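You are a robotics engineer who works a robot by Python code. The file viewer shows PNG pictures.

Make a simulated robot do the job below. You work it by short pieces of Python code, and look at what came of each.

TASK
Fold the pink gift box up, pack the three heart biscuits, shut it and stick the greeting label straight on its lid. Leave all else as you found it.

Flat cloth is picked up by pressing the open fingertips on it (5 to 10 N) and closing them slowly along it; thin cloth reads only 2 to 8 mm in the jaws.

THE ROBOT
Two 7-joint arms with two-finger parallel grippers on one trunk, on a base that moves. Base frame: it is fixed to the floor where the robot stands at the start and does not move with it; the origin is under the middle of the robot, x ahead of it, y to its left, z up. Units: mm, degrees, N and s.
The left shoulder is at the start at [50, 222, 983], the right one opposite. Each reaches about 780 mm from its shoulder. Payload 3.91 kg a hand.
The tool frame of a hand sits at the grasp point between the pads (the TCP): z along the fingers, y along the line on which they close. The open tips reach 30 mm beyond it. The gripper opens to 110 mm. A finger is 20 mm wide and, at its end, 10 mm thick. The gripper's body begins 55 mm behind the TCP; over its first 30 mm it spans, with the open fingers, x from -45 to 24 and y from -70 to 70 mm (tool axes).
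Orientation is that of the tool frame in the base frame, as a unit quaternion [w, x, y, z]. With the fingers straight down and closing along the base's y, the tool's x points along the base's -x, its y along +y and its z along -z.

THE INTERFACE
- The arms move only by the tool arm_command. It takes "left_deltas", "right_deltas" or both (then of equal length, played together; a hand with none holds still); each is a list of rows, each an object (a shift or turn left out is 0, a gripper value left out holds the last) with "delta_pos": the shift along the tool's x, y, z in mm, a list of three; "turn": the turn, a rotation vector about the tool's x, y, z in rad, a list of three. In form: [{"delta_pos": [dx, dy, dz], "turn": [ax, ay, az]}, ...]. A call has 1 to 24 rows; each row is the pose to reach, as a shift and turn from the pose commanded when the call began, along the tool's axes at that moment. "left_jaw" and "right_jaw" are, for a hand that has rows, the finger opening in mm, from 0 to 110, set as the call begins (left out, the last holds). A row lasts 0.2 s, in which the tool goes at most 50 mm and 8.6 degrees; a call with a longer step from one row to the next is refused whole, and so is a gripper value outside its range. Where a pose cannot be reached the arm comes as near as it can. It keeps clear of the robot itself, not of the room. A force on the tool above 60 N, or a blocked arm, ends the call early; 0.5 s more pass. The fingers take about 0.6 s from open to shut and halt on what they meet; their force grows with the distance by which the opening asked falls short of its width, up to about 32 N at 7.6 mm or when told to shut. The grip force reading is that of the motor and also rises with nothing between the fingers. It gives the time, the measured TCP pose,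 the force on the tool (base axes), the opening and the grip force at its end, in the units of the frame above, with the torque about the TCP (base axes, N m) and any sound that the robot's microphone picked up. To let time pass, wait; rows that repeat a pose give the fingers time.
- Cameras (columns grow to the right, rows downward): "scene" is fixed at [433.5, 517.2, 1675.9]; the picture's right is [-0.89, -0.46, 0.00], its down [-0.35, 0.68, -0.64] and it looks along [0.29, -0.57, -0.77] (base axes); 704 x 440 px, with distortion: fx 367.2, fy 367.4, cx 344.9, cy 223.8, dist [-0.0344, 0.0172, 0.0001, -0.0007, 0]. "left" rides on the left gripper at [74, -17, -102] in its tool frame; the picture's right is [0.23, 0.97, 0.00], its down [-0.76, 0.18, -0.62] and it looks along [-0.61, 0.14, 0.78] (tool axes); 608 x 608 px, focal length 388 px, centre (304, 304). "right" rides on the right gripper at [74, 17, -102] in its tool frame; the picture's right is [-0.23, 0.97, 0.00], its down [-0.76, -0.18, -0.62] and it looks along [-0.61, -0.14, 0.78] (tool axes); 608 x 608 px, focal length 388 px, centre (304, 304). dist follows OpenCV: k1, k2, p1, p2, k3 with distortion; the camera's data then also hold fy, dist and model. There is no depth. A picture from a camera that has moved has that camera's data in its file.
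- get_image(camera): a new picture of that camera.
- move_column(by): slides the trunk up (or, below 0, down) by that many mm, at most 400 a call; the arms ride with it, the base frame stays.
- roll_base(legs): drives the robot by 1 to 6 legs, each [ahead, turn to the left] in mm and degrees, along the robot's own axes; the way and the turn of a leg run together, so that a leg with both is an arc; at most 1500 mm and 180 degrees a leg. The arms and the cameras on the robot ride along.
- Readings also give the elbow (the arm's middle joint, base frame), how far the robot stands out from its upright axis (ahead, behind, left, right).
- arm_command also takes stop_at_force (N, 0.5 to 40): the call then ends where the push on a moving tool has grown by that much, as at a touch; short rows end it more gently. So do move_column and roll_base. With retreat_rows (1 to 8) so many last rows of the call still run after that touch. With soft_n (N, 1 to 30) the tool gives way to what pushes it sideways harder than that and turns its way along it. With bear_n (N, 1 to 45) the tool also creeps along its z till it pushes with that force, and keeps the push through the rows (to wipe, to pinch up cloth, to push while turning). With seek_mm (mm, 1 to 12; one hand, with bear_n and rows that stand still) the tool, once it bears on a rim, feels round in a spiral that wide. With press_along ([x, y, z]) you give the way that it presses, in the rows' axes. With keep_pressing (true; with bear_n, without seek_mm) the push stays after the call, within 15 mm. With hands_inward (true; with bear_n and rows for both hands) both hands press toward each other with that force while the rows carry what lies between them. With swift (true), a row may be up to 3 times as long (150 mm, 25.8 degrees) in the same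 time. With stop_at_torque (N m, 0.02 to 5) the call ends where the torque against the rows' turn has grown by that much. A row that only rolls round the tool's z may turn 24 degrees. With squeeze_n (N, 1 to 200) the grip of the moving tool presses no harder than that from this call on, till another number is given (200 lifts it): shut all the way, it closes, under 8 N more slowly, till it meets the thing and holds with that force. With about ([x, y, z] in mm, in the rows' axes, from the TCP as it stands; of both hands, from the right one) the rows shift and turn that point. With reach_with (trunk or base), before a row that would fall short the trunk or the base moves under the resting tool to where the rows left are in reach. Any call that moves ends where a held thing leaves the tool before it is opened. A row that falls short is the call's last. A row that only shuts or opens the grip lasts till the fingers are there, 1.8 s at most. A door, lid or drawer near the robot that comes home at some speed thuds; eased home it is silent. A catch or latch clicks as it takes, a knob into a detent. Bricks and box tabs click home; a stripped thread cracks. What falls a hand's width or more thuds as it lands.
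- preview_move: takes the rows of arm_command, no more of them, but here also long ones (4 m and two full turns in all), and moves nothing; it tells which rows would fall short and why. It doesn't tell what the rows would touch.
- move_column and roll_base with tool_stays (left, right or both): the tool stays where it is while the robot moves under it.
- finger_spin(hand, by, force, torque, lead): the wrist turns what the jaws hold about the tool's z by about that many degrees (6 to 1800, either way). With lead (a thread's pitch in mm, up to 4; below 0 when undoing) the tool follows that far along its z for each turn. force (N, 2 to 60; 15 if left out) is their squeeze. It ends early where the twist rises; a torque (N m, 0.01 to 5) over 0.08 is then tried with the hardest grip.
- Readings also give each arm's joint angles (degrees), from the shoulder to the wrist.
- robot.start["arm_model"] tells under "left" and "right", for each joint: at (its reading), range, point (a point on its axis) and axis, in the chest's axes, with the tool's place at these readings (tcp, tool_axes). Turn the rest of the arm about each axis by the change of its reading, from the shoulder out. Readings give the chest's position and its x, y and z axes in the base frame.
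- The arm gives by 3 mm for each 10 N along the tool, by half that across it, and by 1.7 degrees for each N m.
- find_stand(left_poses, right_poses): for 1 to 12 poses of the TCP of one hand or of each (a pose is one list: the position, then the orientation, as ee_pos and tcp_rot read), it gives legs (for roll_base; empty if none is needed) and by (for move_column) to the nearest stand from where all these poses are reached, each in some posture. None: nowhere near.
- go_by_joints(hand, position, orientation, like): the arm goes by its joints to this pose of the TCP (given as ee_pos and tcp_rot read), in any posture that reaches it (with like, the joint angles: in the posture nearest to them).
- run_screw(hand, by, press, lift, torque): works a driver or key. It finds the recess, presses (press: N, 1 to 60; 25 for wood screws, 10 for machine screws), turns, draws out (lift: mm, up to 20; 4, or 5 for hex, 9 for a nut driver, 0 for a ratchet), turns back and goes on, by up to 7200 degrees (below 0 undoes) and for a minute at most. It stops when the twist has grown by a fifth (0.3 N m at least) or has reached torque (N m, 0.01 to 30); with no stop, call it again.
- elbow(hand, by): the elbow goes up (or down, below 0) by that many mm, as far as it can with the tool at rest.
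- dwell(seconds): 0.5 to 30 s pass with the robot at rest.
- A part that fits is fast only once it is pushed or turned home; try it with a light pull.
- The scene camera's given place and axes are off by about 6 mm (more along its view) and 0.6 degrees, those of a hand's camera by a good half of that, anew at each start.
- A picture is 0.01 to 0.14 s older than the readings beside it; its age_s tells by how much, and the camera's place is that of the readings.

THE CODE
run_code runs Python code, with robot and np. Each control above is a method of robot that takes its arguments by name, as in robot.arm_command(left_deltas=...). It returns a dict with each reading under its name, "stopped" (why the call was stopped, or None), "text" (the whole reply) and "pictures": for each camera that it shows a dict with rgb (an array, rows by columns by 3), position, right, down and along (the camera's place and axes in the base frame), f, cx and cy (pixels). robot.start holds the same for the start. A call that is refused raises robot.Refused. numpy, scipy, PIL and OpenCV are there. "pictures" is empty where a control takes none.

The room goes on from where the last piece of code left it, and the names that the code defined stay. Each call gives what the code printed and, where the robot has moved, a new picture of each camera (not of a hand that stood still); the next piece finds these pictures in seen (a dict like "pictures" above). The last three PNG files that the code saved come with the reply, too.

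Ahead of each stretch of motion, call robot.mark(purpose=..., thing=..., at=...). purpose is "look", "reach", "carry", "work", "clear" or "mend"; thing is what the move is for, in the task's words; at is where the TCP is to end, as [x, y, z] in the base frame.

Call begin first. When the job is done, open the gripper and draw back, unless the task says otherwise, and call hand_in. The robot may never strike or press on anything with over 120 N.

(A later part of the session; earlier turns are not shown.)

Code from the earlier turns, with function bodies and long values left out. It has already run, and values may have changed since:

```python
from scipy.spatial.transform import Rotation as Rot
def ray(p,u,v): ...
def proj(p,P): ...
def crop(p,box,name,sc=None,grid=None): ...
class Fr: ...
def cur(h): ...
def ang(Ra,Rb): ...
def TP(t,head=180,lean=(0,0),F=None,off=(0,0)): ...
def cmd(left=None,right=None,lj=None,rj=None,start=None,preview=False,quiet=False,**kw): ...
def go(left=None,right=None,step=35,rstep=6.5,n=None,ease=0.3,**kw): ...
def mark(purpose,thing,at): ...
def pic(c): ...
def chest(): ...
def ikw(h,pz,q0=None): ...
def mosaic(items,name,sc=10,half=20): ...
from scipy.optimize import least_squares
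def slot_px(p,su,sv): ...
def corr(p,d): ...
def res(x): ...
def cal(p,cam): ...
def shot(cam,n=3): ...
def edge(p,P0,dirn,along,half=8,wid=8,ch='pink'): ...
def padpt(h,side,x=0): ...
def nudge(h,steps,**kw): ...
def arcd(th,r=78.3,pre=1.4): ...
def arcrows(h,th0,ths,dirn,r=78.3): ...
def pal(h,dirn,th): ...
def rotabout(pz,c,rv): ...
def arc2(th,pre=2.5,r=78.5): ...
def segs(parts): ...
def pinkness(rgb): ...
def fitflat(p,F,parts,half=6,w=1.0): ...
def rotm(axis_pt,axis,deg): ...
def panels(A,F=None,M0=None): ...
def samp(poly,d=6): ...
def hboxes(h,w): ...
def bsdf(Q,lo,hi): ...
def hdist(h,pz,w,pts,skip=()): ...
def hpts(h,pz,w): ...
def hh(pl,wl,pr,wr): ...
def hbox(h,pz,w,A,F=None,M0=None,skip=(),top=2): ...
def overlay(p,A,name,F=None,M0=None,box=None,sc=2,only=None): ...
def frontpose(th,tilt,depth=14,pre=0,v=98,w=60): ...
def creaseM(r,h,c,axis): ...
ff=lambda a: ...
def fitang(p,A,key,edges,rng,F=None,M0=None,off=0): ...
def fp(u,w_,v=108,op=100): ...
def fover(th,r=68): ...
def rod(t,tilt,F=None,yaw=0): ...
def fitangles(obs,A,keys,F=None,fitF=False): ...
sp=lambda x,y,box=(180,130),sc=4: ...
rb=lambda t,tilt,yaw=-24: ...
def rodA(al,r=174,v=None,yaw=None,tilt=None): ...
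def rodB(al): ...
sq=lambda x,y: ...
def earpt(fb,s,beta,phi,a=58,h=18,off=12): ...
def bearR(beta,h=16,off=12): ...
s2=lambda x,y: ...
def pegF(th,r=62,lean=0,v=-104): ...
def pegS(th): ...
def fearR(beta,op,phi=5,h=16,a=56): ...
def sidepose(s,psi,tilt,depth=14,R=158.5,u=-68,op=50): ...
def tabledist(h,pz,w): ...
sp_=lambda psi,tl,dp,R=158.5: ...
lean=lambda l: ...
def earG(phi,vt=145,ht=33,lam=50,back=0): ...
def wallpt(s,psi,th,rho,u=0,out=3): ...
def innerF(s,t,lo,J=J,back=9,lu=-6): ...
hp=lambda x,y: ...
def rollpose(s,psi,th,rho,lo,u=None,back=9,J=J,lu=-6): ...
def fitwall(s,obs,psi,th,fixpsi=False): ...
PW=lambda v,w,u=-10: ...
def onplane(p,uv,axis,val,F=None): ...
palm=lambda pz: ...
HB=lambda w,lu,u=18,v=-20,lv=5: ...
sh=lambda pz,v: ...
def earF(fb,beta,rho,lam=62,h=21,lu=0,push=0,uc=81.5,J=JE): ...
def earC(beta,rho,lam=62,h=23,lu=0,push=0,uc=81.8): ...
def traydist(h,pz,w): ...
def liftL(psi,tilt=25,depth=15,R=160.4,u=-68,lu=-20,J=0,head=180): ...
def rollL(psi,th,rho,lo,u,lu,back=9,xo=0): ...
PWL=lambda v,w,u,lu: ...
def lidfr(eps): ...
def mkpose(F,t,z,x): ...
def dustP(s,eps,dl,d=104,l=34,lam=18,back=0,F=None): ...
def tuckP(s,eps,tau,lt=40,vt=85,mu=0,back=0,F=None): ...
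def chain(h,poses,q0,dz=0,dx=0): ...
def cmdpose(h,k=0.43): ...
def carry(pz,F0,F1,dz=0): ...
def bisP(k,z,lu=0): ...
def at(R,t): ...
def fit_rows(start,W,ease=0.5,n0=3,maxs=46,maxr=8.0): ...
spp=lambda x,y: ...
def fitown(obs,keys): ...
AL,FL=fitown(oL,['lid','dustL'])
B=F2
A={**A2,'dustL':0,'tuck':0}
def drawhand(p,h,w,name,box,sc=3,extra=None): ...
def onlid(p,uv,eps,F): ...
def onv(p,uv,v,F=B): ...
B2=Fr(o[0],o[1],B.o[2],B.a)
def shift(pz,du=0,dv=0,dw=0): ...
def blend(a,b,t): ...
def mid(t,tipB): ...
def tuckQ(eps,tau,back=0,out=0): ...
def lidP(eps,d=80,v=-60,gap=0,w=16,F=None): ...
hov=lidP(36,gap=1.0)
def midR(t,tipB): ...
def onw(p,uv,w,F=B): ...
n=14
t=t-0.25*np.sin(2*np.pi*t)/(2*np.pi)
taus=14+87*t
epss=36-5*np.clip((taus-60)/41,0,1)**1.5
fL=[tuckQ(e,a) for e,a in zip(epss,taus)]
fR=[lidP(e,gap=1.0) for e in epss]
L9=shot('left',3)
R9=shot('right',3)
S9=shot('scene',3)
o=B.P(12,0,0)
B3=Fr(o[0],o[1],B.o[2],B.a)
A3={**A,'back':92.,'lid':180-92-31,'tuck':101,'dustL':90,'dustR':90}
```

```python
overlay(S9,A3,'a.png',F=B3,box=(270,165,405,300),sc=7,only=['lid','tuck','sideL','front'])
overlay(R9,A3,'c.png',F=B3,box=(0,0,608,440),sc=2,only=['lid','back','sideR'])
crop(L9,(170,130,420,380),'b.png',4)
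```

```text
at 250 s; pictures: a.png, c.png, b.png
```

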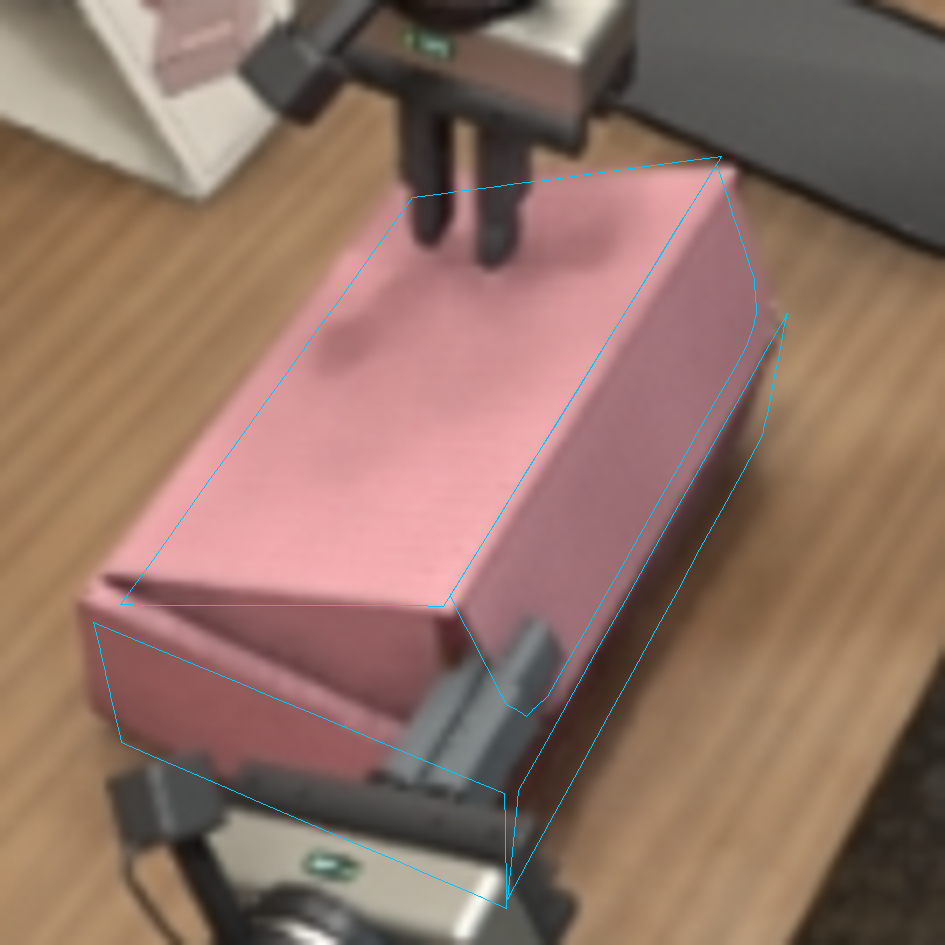

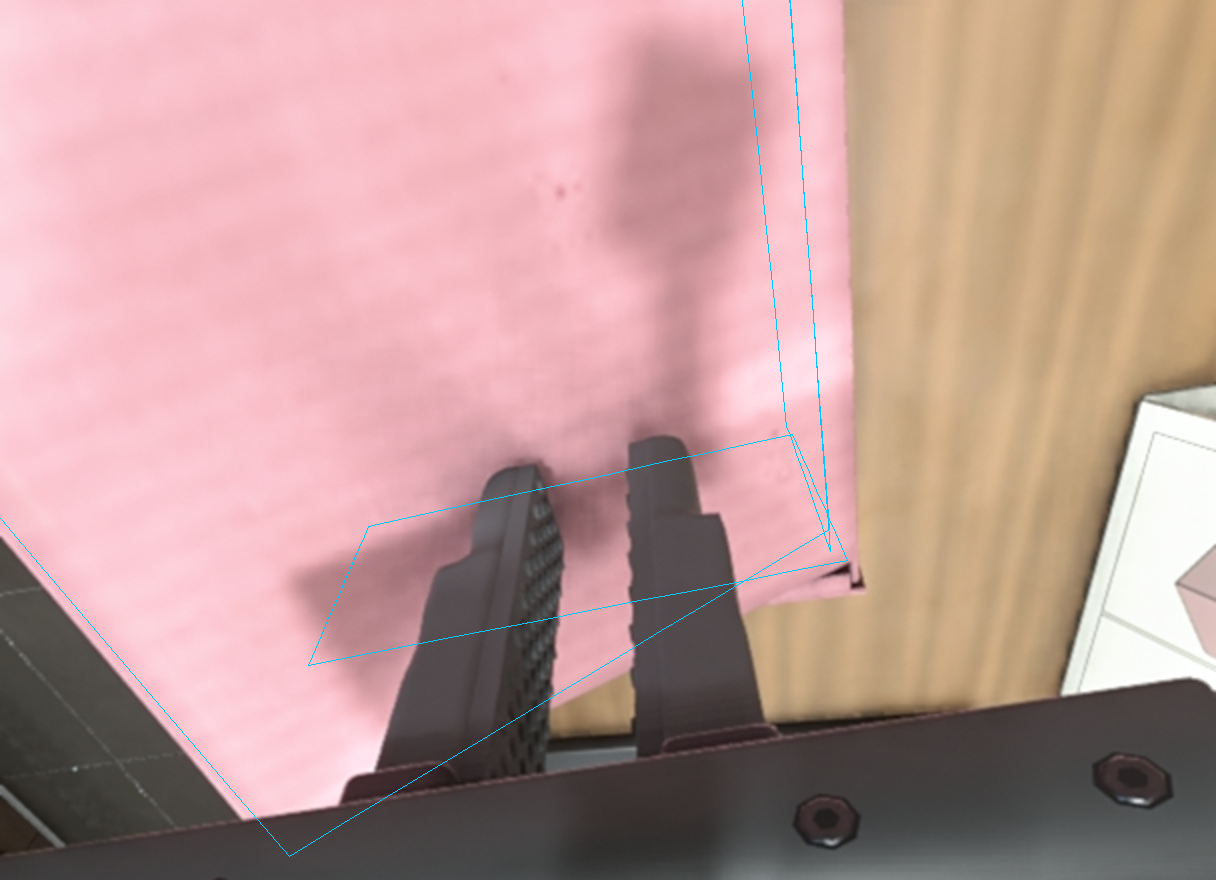

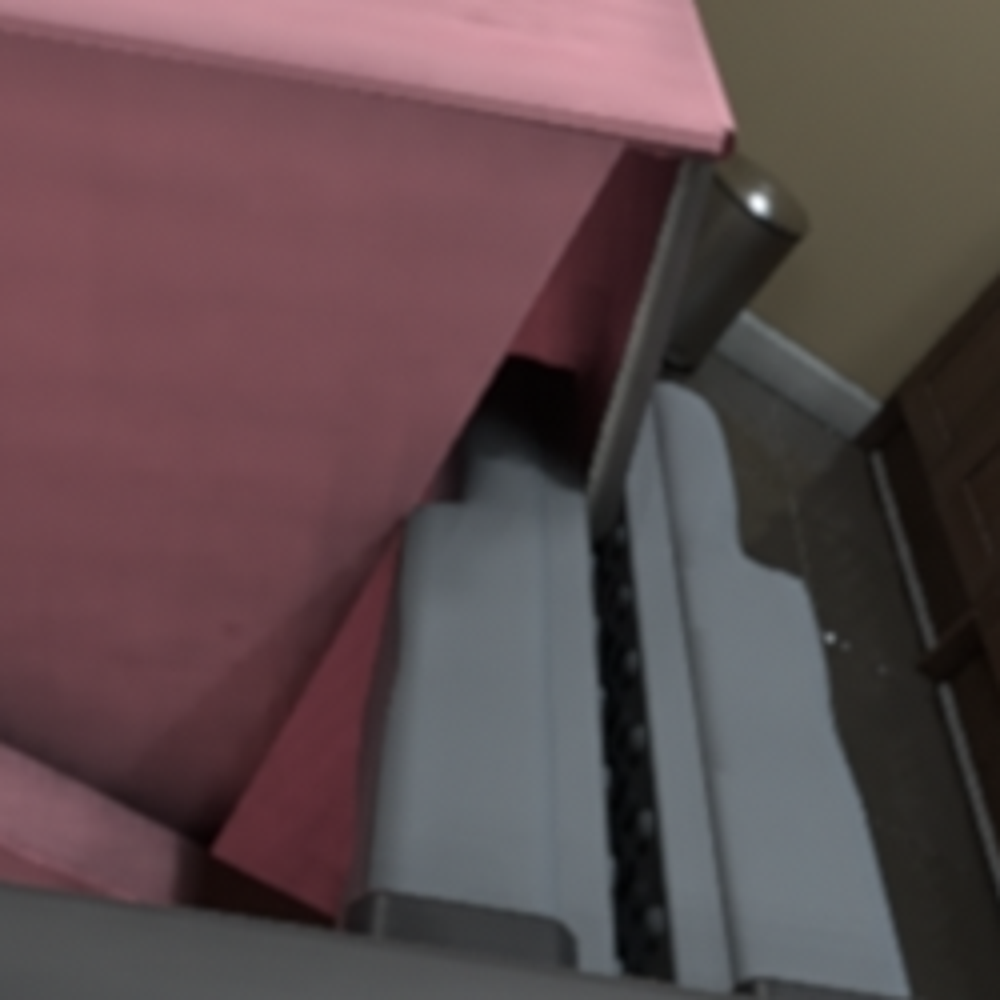

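```python
def boxM(x):
    du,dv,yaw,pit,rol=x[:5]
    M=np.eye(4); M[:3,:3]=Rot.from_euler('z',yaw,degrees=True).as_matrix(); M[:3,3]=[du,dv,0]
    return M@rotm((-82,0,-1.4),(0,-1,0),pit)@rotm((0,0,0),(1,0,0),rol)
WB=np.eye(4); WB[:3,:3]=B.R; WB[:3,3]=B.o
def frames(x):
    W=WB@boxM(x); back,lid,tau,front=x[5:9]
    Mb=W@rotm((79.5,0,0),(0,-1,0),back); Ml=Mb@rotm((157.3,0,0),(0,-1,0),lid); Mt=Ml@rotm((311,0,0),(0,-1,0),tau); Mf=W@rotm((-79.5,0,0),(0,1,0),front)
    return dict(base=W,back=Mb,lid=Ml,tuck=Mt,front=Mf)
def Xf(M,P): return np.atleast_2d(P)@M[:3,:3].T+M[:3,3]
def resid(x,pts,lns):
    Fm=frames(x); out=[]
    for p,k,P,uv,wt in pts: out+=list(wt*(proj(p,Xf(Fm[k],P))[0]-np.array(uv)))
    for p,k,P,Q,uvs,wt in lns:
        PP=Xf(Fm[k],np.array([P,Q],float)); c=np.array(p['position']); nrm=np.cross(PP[0]-c,PP[1]-c); nrm/=np.linalg.norm(nrm)
        for uv in uvs:
            d=ray(p,*uv); d=d[1] if isinstance(d,tuple) else d; out.append(wt*388*nrm@d/np.linalg.norm(d))
    return np.array(out)
l2=lambda x,y: sp(x,y,(50,0),2); l4=lambda x,y: sp(x,y,(170,130),4); s7=lambda x,y: sp(x,y,(270,165),7); r2=lambda x,y: sp(x,y,(0,0),2)
pts=[(L9,'lid',(311,112.5,0),l4(722,155),1),(L9,'lid',(311,-112.5,-2.7),l2(542,117),1),(L9,'base',(81,-125,80),l2(103,30),.5),
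     (S9,'lid',(311,112.5,-1.5),s7(452,610),1.5),(S9,'lid',(311,-112.5,-2.7),s7(737,172),1.5),(S9,'base',(81,126,79),s7(80,597),1.5),(S9,'base',(81,126,-1),s7(90,705),1.5),
     (R9,'base',(81,-126,79),r2(866,588),.7)]
lns=[(L9,'lid',(157.3,112.5,-2.7),(311,112.5,-2.7),[l2(0,228),l4(0,20),l4(728,133)],.7),
     (L9,'tuck',(311,108,0),(366,107,0),[l4(683,165),l4(586,495)],1),
     (L9,'base',(-81,115.3,80),(81,115.3,80),[l2(0,500),l2(330,680)],.5),
     (R9,'back',(157.3,-100,-2.7),(157.3,100,-2.7),[r2(845,0),r2(856,500)],.7),
     (R9,'lid',(311,-100,-2.7),(311,100,-2.7),[r2(0,537),r2(243,818)],.5)]
x0=np.array([12,0,0,3,0,92,58,96,86.5])
s=least_squares(lambda y:np.r_[resid(np.r_[y,86.5],pts,lns),(y[5]-91)*.3,y[4]*.5],x0[:8]); xb=np.r_[s.x,86.5]
print(xb.round(1),s.fun.round(1))
Fm=frames(xb)
def show(Fm):
    inv=np.linalg.inv(Fm['base'])
    for nm,k,P in [('hinge','lid',(157.3,0,0)),('crease','lid',(311,0,0)),('tip outer','tuck',(384,0,-2.7)),('front top inner','front',(-157.3,0,0))]:
        w=Xf(Fm[k],P); print(nm,B.inv(w[0]).round(1),'in box',Xf(inv,w)[0].round(1))
show(Fm)
pz=cur('left'); Ml=Fm['lid']@rotm((0,112,0),(1,0,0),90)
E=Xf(Ml,np.array([[304,112,0],[281,181.3,0]])); E=np.linspace(E[0],E[1],70); Q=(E-pz[0])@pz[1]; print('flap edge in tool frame',Q[np.abs(Q[:,0])<11][::5].round(1).tolist())
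E=Xf(Fm['tuck'],np.array([[311,108,-1.35],[343,107,-1.35],[363,107,-1.35],[384,88,-1.35],[384,-88,-1.35]])); print('tuck in tool frame',((E-pz[0])@pz[1]).round(1).tolist())
```

```text
[21.7  0.1 -1.2  3.6  0.7 92.5 58.7 96.5 86.5] [-2.5  1.6 -0.5 -0.6 -0.8 -1.1 -1.3 -0.4 -0.8 -1.3 -1.7 -0.4 -0.1  2.6
 -0.9  1.5  0.7  1.9  1.7  3.2 -0.3  1.1 -1.4  1.1  1.3 -1.3 -0.8  0.5
  0.4]
hinge [92.5 -2.4 87.4] in box [76.1 -0.  77.7]
crease [-46.5  -0.3 152.9] in box [-58.7   0.  151.7]
tip outer [-72.5   1.1  84.6] in box [-88.9  -0.   85.2]
front top inner [-67.4   1.1  77.4] in box [-84.2   0.   77.7]
flap edge in tool frame [[11.0, -15.3, 1.4], [5.9, -16.5, 1.4], [0.7, -17.8, 1.4], [-4.4, -19.1, 1.3], [-9.6, -20.3, 1.3]]
tuck in tool frame [[40.3, 0.1, 5.5], [8.3, -0.9, 6.3], [-11.7, -1.6, 6.2], [-32.9, -2.1, 25.0], [-34.2, -0.8, 201.0]]
at 250 s; pictures: none, as the robot has not moved
```

```python
fL=[tuckQ(31,a) for a in (96,89,83,80)]
mark('mend','tuck flap of the gift box lid',fL[-1])
r=cmd(left=fL,start={'left':tuckQ(31,101)})
L9=shot('left',3); R9=shot('right',3); S9=shot('scene',3)
A3={**A,'back':92.,'lid':180-92-31,'tuck':80,'dustL':90,'dustR':90}
overlay(L9,A3,'a.png',F=B3,box=(50,0,608,420),sc=2,only=['lid','tuck','back','sideL','dustL','front'])
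overlay(S9,A3,'b.png',F=B3,box=(270,165,405,300),sc=7,only=['lid','tuck','sideL','front'])
```

```text
t=251.8 stopped=None
  left: tipB=[-73.2  84.4 127. ] zB=[ 0.003 -1.     0.004] head=0.4 F_B=[-0.5 -0.7  1.2] T_B=[0.   0.07 0.01] w=1.6 g=32.6 q=[62, 56, -78, 95, -8, 51, -62]
  right: tipB=[ 35.3 -61.9 122.2] zB=[ 0.01   0.001 -1.   ] head=89.6 F_B=[ 0.  0. -1.] T_B=[ 0.01  0.01 -0.03] w=15.9 g=0.1 q=[110, 6, -114, 52, -62, 86, -51]
  > left joints allow a turn about the tool's z of: [150.0, -270.0]
at 252 s; pictures: scene, left, a.png, b.png
```

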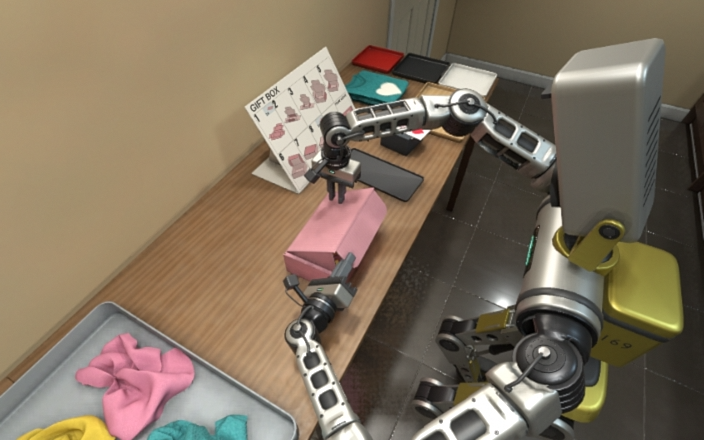

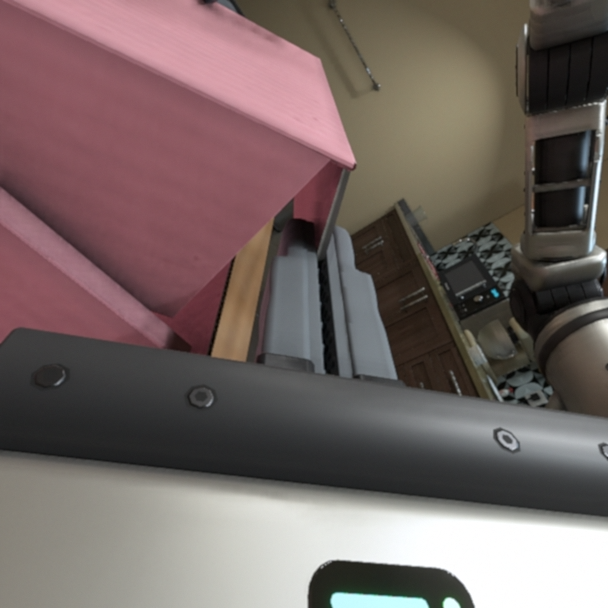

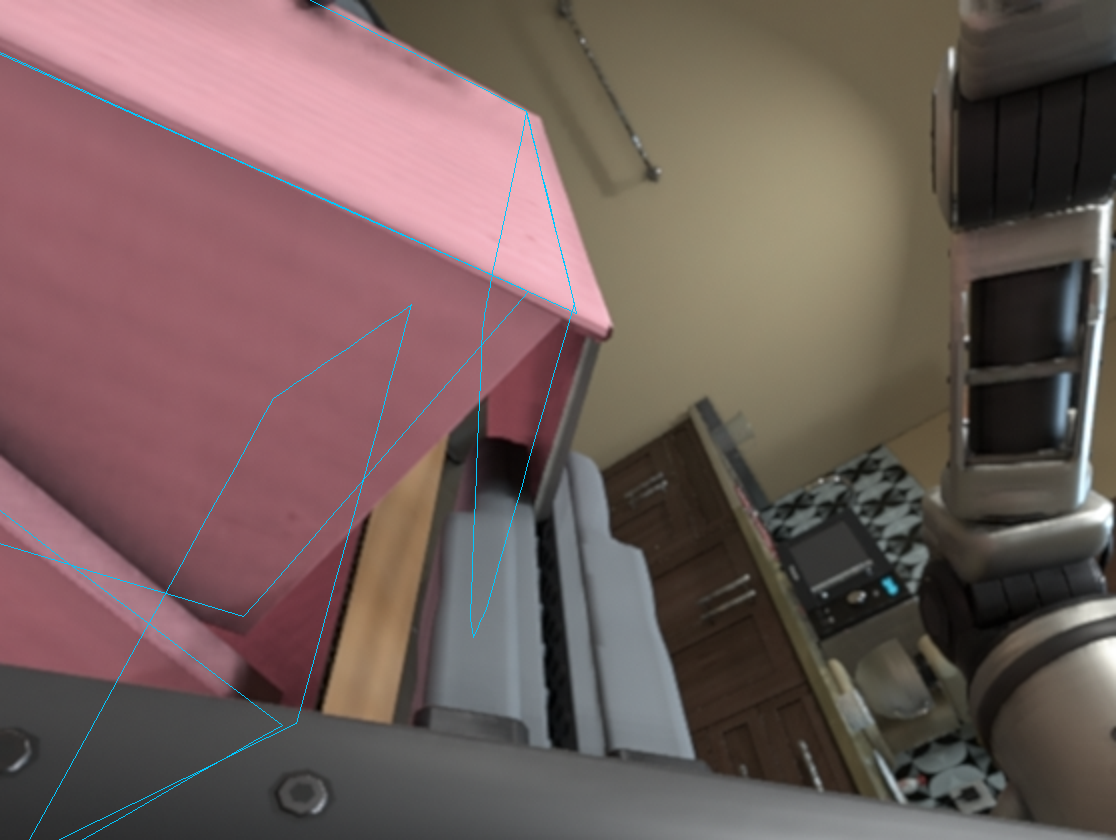

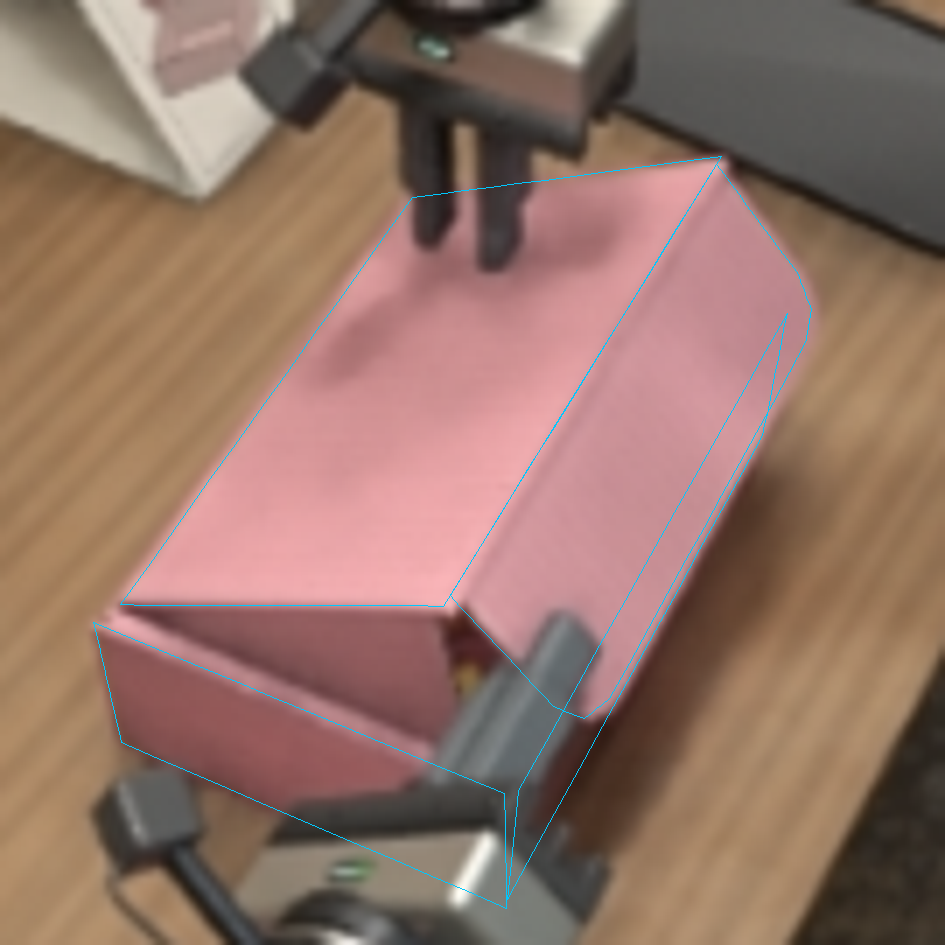

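```python
def tuckQ(eps,tau,back=0,out=0,lt=43,vt=91,du=0,dw=0):
    p,R=tuckP(1,eps,tau,lt=lt,vt=vt,back=back,F=FL); e,n=lidfr(eps); a=np.radians(tau); nt=-e*np.sin(a)+n*np.cos(a)
    return (p-(1.35+out)*(FL.R@nt)+FL.D(du,0,dw),R)
old=tuckQ(31,80,lt=42,vt=85); new=tuckQ(31,80,vt=91.5)
mark('mend','tuck flap of the gift box lid',new)
r=cmd(left=[old,old,new],lj=14,start={'left':old})
L9=shot('left',3)
o=B.P(9.5,0,0); B3=Fr(o[0],o[1],B.o[2],B.a)
overlay(L9,A3,'a.png',F=B3,box=(50,0,608,420),sc=2,only=['lid','tuck','back','sideL','dustL','front'])
```

```text
t=253.1 stopped=None
  left: tipB=[-73.2  90.2 125.5] zB=[ 0.003 -1.     0.004] head=0.4 F_B=[-0.8 -1.1  1.6] T_B=[-0.01  0.    0.01] w=13.9 g=0.7 q=[62, 57, -78, 94, -8, 52, -62]
  right: tipB=[ 35.2 -61.9 122.4] zB=[ 0.01   0.001 -1.   ] head=89.6 F_B=[-0.6  0.4 -0.5] T_B=[-0.04  0.02 -0.01] w=15.9 g=0.0 q=[110, 6, -114, 52, -62, 86, -51]
  > left joints allow a turn about the tool's z of: [150.0, -270.0]
at 253 s; pictures: scene, left, a.png
```

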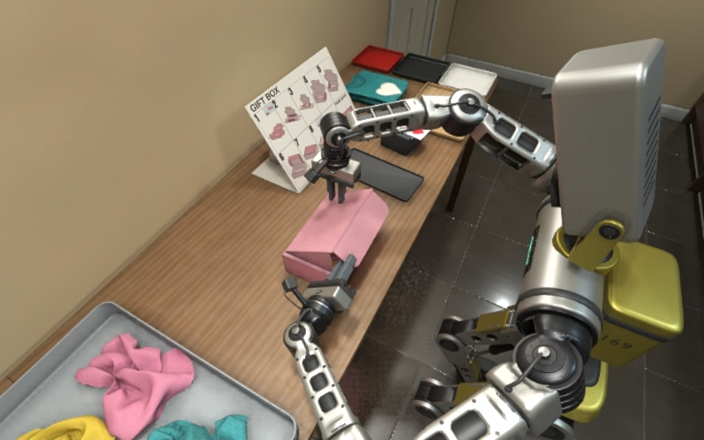

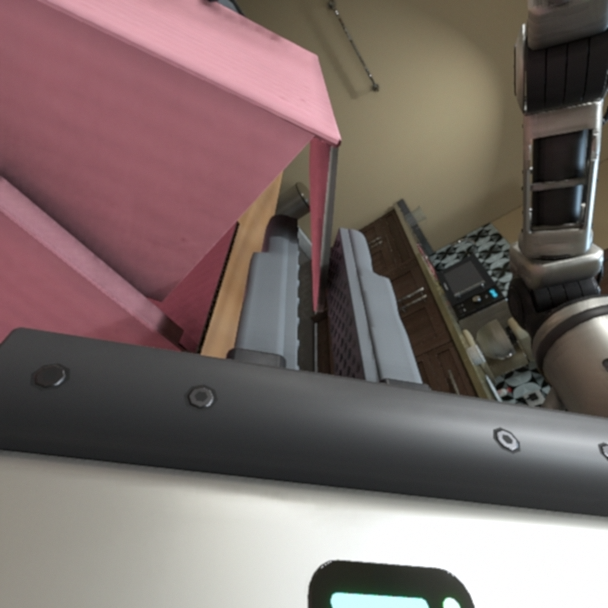

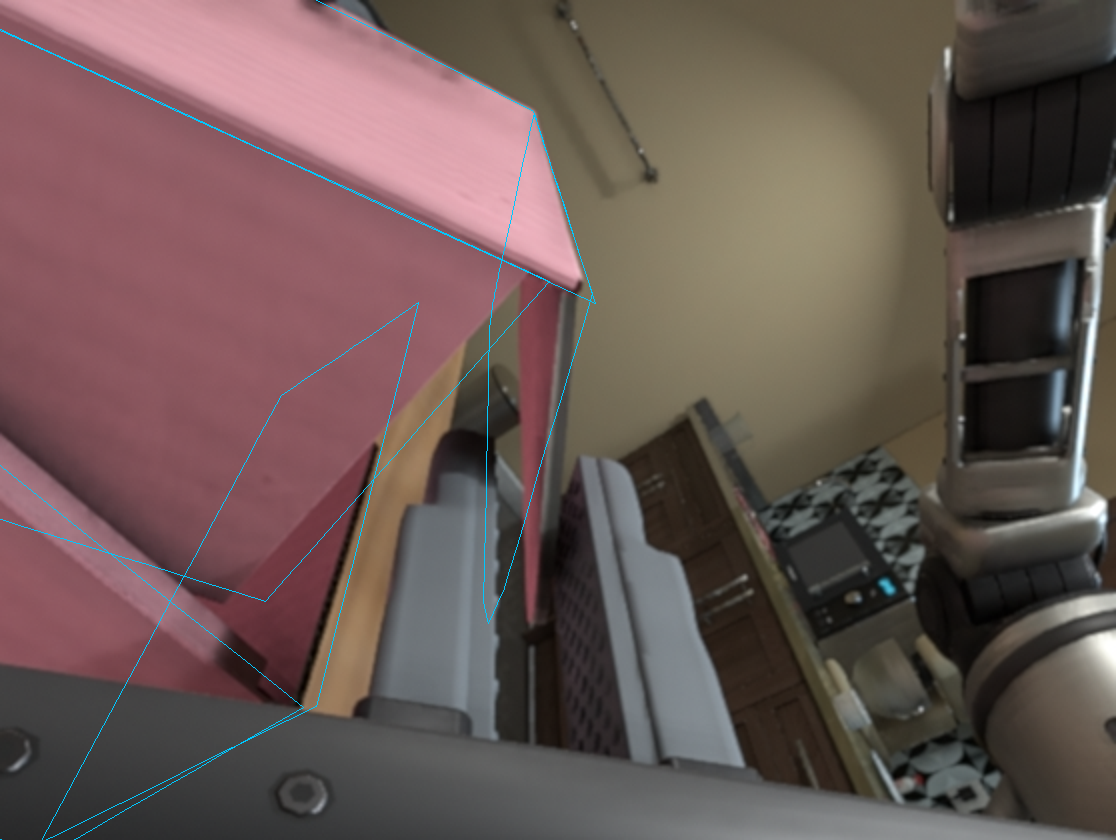

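```python
fL=[new,new]+[tuckQ(31,a,vt=91.5) for a in (84,90,96,101,104)]
mark('work','tuck flap of the gift box lid',fL[-1])
r=cmd(left=fL,lj=0,start={'left':new})
L9=shot('left',3); R9=shot('right',3); S9=shot('scene',3)
A3={**A,'back':92.,'lid':180-92-31,'tuck':104,'dustL':90,'dustR':90}
overlay(L9,A3,'a.png',F=B3,box=(50,0,608,420),sc=2,only=['lid','tuck','back','sideL','dustL','front'])
overlay(S9,A3,'b.png',F=B3,box=(270,165,405,300),sc=7,only=['lid','tuck','sideL','front'])
overlay(R9,A3,'c.png',F=B3,box=(0,0,608,440),sc=2,only=['lid','back','sideR'])
```

```text
t=255.2 stopped=None
  left: tipB=[-59.   90.8 115.6] zB=[-0.003 -1.     0.008] head=1.3 F_B=[-0.2 -0.5  0.3] T_B=[-0.23  0.24 -0.05] w=1.8 g=32.3 q=[58, 53, -73, 89, -11, 55, -84]
  right: tipB=[ 35.1 -61.6 122.1] zB=[ 0.007  0.001 -1.   ] head=89.6 F_B=[ 0.2 -0.8 -0.8] T_B=[ 0.01 -0.01 -0.02] w=15.9 g=0.1 q=[110, 6, -114, 52, -62, 86, -51]
  > left joints allow a turn about the tool's z of: [120.0, -290.0]
at 255 s; pictures: scene, left, a.png, b.png, c.png
```

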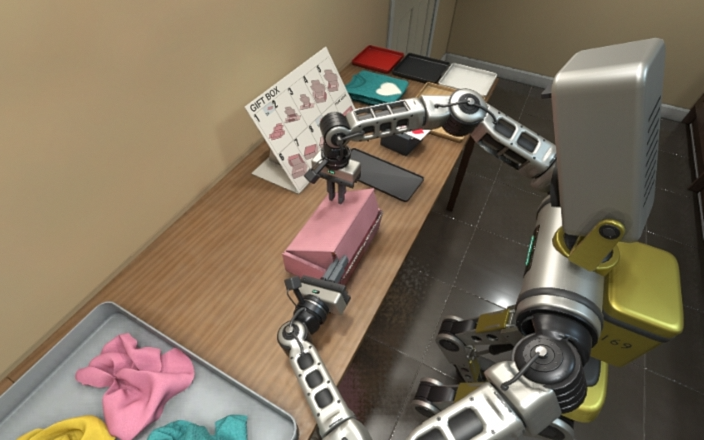

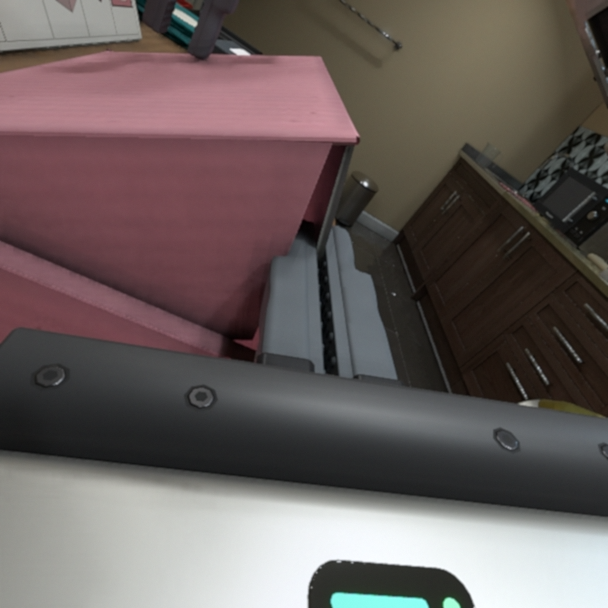

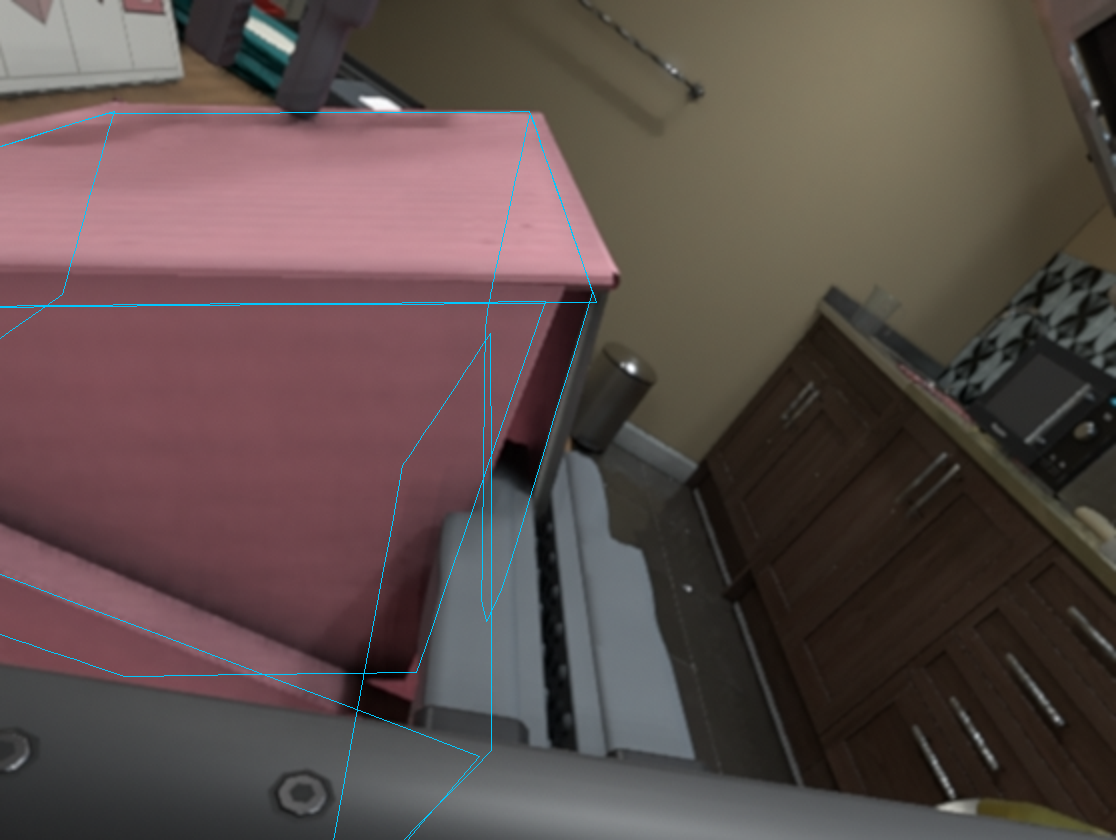

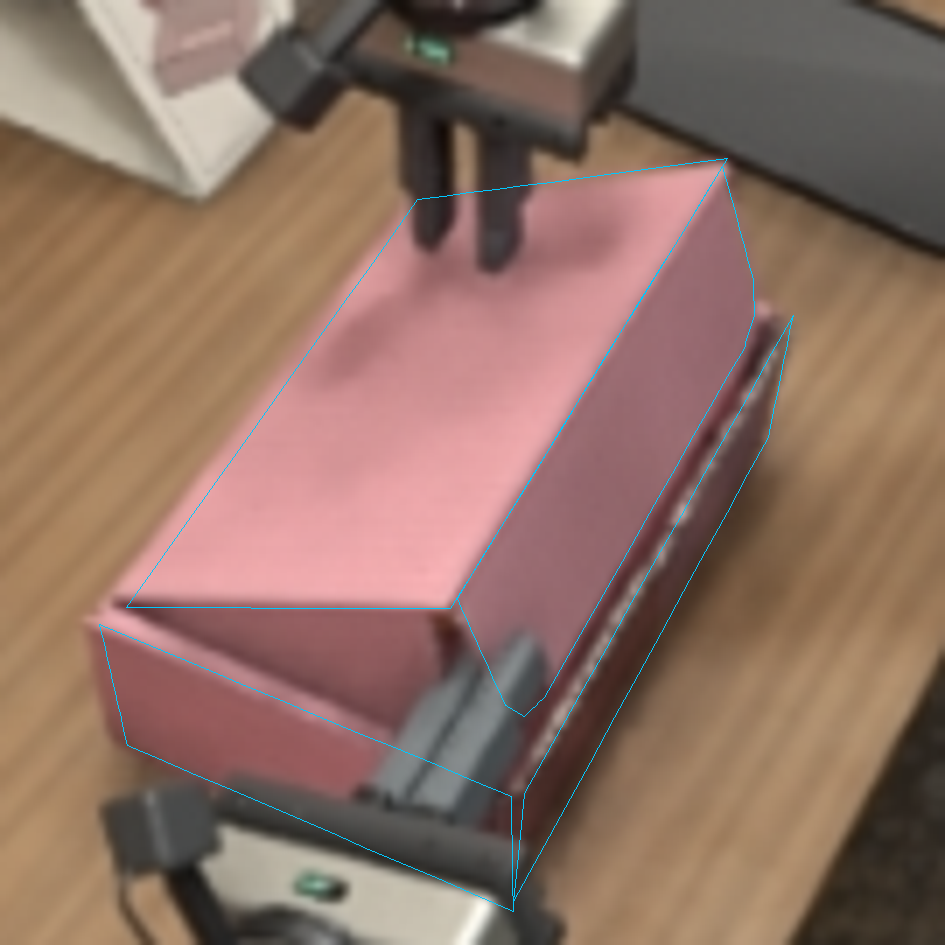

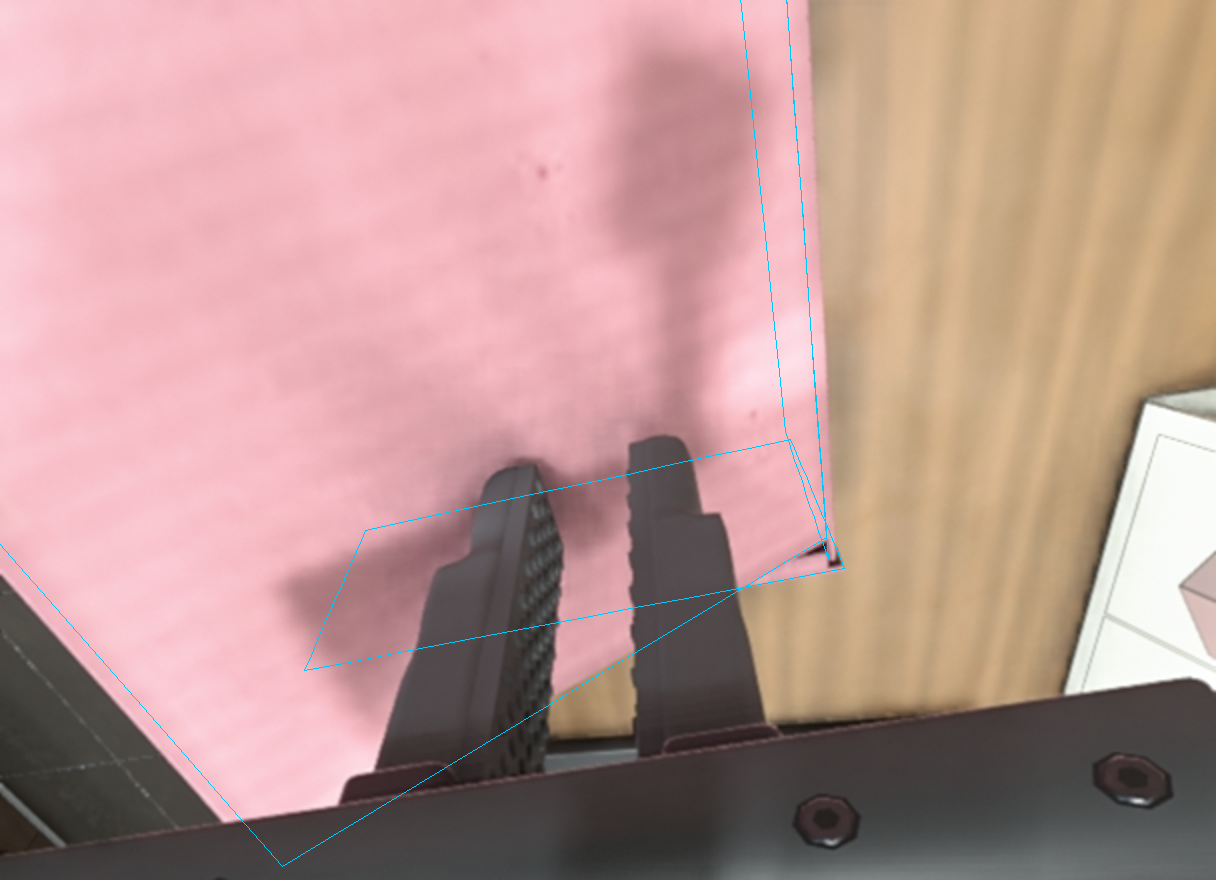

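```python
pts=[(L9,'lid',(311,112.5,0),l2(614,287),1),(L9,'lid',(311,-112.5,-2.7),l2(541,112),1),(L9,'base',(81,-125,80),l2(115,101),.5),
     (S9,'lid',(311,112.5,-1.5),s7(453,607),1.5),(S9,'lid',(311,-112.5,-2.7),s7(725,163),1.5),(S9,'base',(81,126,79),s7(85,622),1.5),(S9,'base',(81,126,-1),s7(110,742),1.5),
     (R9,'base',(81,-126,79),r2(842,567),.7)]
lns=[(L9,'lid',(157.3,112.5,-2.7),(311,112.5,-2.7),[l2(0,264),l2(612,274)],.7),
     (L9,'tuck',(311,108,0),(366,107,0),[l2(594,291),l2(532,505)],1),
     (L9,'base',(-81,115.3,80),(81,115.3,80),[l2(0,523),l2(345,668)],.5),
     (R9,'back',(157.3,-100,-2.7),(157.3,100,-2.7),[r2(809,0),r2(830,450)],.7),
     (R9,'lid',(311,-100,-2.7),(311,100,-2.7),[r2(0,575),r2(224,820)],.5),
     (S9,'front',(-157.3,-100,-1.35),(-157.3,100,-1.35),[s7(752,383),s7(680,515),s7(592,665),s7(548,735)],2)]
x0=np.array([12,0,0,0,0,92,58,104,86.5])
s=least_squares(lambda y:np.r_[resid(y,pts,lns),(y[5]-91)*.3,y[4]*.5,(y[8]-86.5)*.5],x0); xb=s.x
print(xb.round(1),s.fun.round(1)); Fm=frames(xb); show(Fm)
pz=cur('left')
E=Xf(Fm['tuck'],np.array([[311,108,-1.35],[343,107,-1.35],[363,107,-1.35],[384,88,-1.35],[384,-88,-1.35]])); print('tuck in tool frame',((E-pz[0])@pz[1]).round(1).tolist())
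```

```text
[ 11.5   4.7  -0.8   1.1   1.   92.4  56.3 104.3  87.9] [-2.2  0.7 -2.6 -0.2 -0.9 -1.  -2.  -0.1  0.8 -0.1  0.   0.2 -0.2  1.2
 -0.2  2.1  0.8  2.1  3.5 -0.2  0.3  0.5  0.9  1.  -0.5 -0.2  1.2 -0.4
 -0.6  0.1  0.4  0.5  0.7]
hinge [86.1  2.3 80.8] in box [76.2  0.  77.7]
crease [-46.8   2.8 157.9] in box [-55.2   0.  157.4]
tip outer [-69.3   4.4  88.4] in box [-79.1   0.   88.4]
front top inner [-72.3   4.6  77.7] in box [-82.3   0.   77.7]
tuck in tool frame [[46.3, 1.5, 10.3], [14.3, 0.7, 10.4], [-5.7, 0.2, 9.8], [-27.2, -0.3, 28.2], [-32.1, 0.1, 204.2]]
at 255 s; pictures: none, as the robot has not moved
```

```python
es=[29.3,27.4,25.2,23.2]; ts=[104,104,103.5,103]
fL=[tuckQ(e,a,vt=91.5) for e,a in zip(es,ts)]; fR=[lidP(e,gap=g) for e,g in zip(es,(1,.7,.3,0))]
print([B.inv(p[0]+30*p[1][:,2]).round(1) for p in fL], tabledist('left',fL[-1],2))
mark('work','tuck flap into the gift box',fL[-1])
r=cmd(left=fL,right=fR,start={'left':tuckQ(31,104,vt=91.5),'right':lidP(31,gap=1)},stop_at_force=4)
L9=shot('left',3); R9=shot('right',3); S9=shot('scene',4)
crop(S9,(270,165,405,300),'b.png',7)
```

```text
[array([-60.7,  92.2, 111.6]), array([-61.8,  92.2, 106.7]), array([-63.2,  92.2, 101.1]), array([-64.3,  92.2,  95.9])] 27.9
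t=256.9 stopped=stopped in row 4 (right hand): the force on the tool changed by as much as was asked; the commanded pose now lies on the row's line, as far along as the tool got
  left: tipB=[-64.   90.6  96.5] zB=[-0.002 -1.     0.005] head=1.4 F_B=[-0.3 -1.   0.2] T_B=[-0.17  0.13 -0.01] w=1.8 g=32.3 q=[55, 53, -71, 89, -13, 55, -92]
  right: tipB=[ 30.8 -60.5 113.7] zB=[ 0.01   0.001 -1.   ] head=89.6 F_B=[ 0.7 -0.7  0.6] T_B=[ 0.02 -0.01 -0.02] w=15.5 g=0.1 q=[110, 8, -114, 56, -62, 84, -49]
  > left joints allow a turn about the tool's z of: [110.0, -300.0]
  > right joints allow a turn about the tool's z of: [230.0, -120.0]
  > stopped in row 4 (right hand): the force on the tool changed by as much as was asked; the commanded pose now lies on the row's line, as far along as the tool got
at 257 s; pictures: scene, right, left, b.png
```

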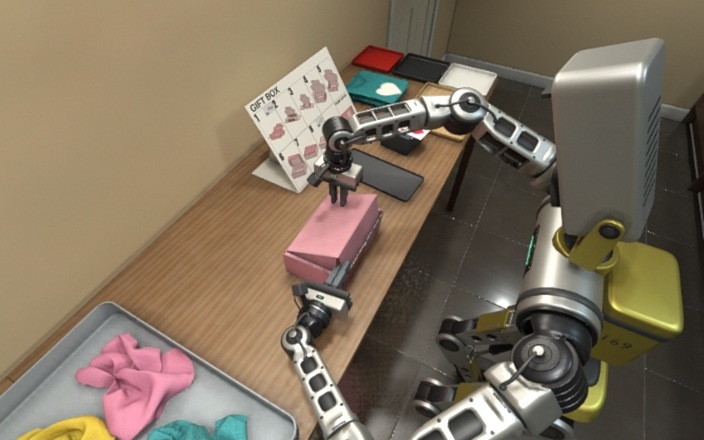

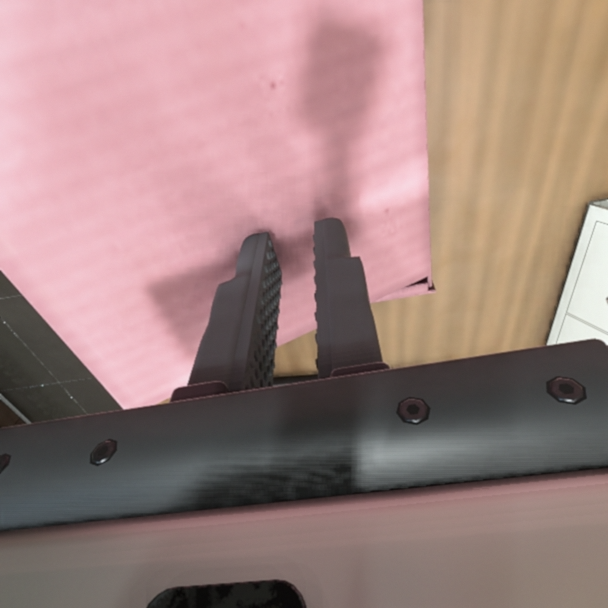

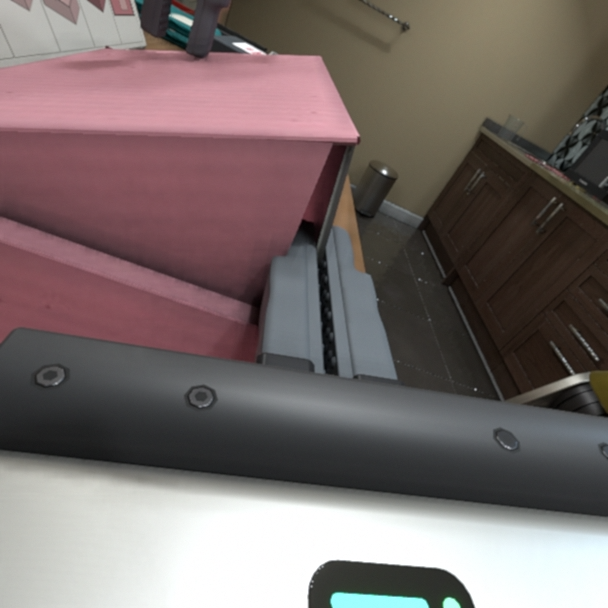

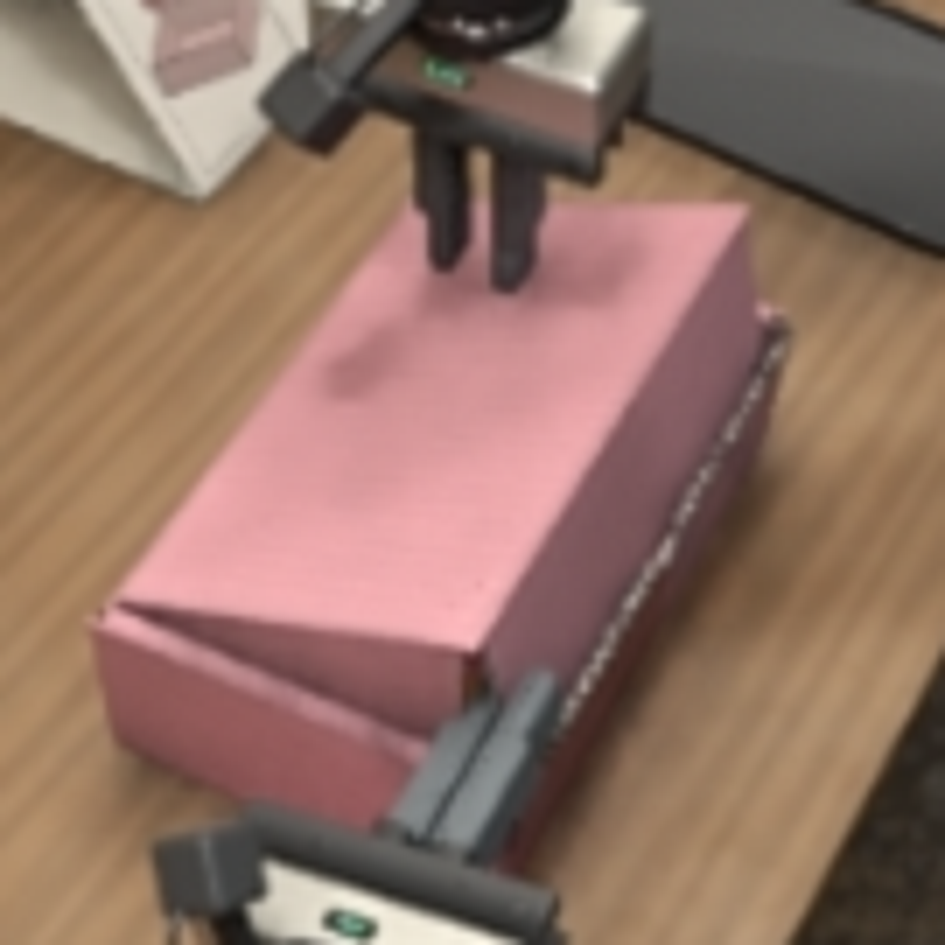

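```python
c0=cur('left')
def sh(pz,du=0,dv=0,dw=0): return (pz[0]+B.D(du,dv,dw),pz[1])
fL=[sh(c0,-2,0,0.8),sh(c0,-3.5,0,1.2),sh(c0,-4,8,1.5),sh(c0,-4,25,2),sh(c0,-4,45,8),sh(c0,-4,58,18)]
mark('clear','tuck flap of the gift box lid',fL[-1])
r=cmd(left=fL,lj=10)
L9=shot('left',3); S9=shot('scene',4)
crop(S9,(270,165,405,300),'b.png',7)
```

```text
t=258.6 stopped=None
  left: tipB=[-68.2 148.7 116. ] zB=[-0.002 -1.     0.   ] head=-0.1 F_B=[ 0.4  0.1 -0.2] T_B=[ 0.03 -0.    0.01] w=9.6 g=0.0 q=[55, 60, -68, 88, -11, 63, -91]
  right: tipB=[ 30.6 -60.3 113.5] zB=[ 0.01   0.001 -1.   ] head=89.6 F_B=[0.  0.3 0. ] T_B=[-0.01  0.    0.  ] w=15.9 g=0.0 q=[110, 8, -114, 56, -62, 84, -49]
  > left joints allow a turn about the tool's z of: [110.0, -290.0]
at 259 s; pictures: scene, left, b.png
```

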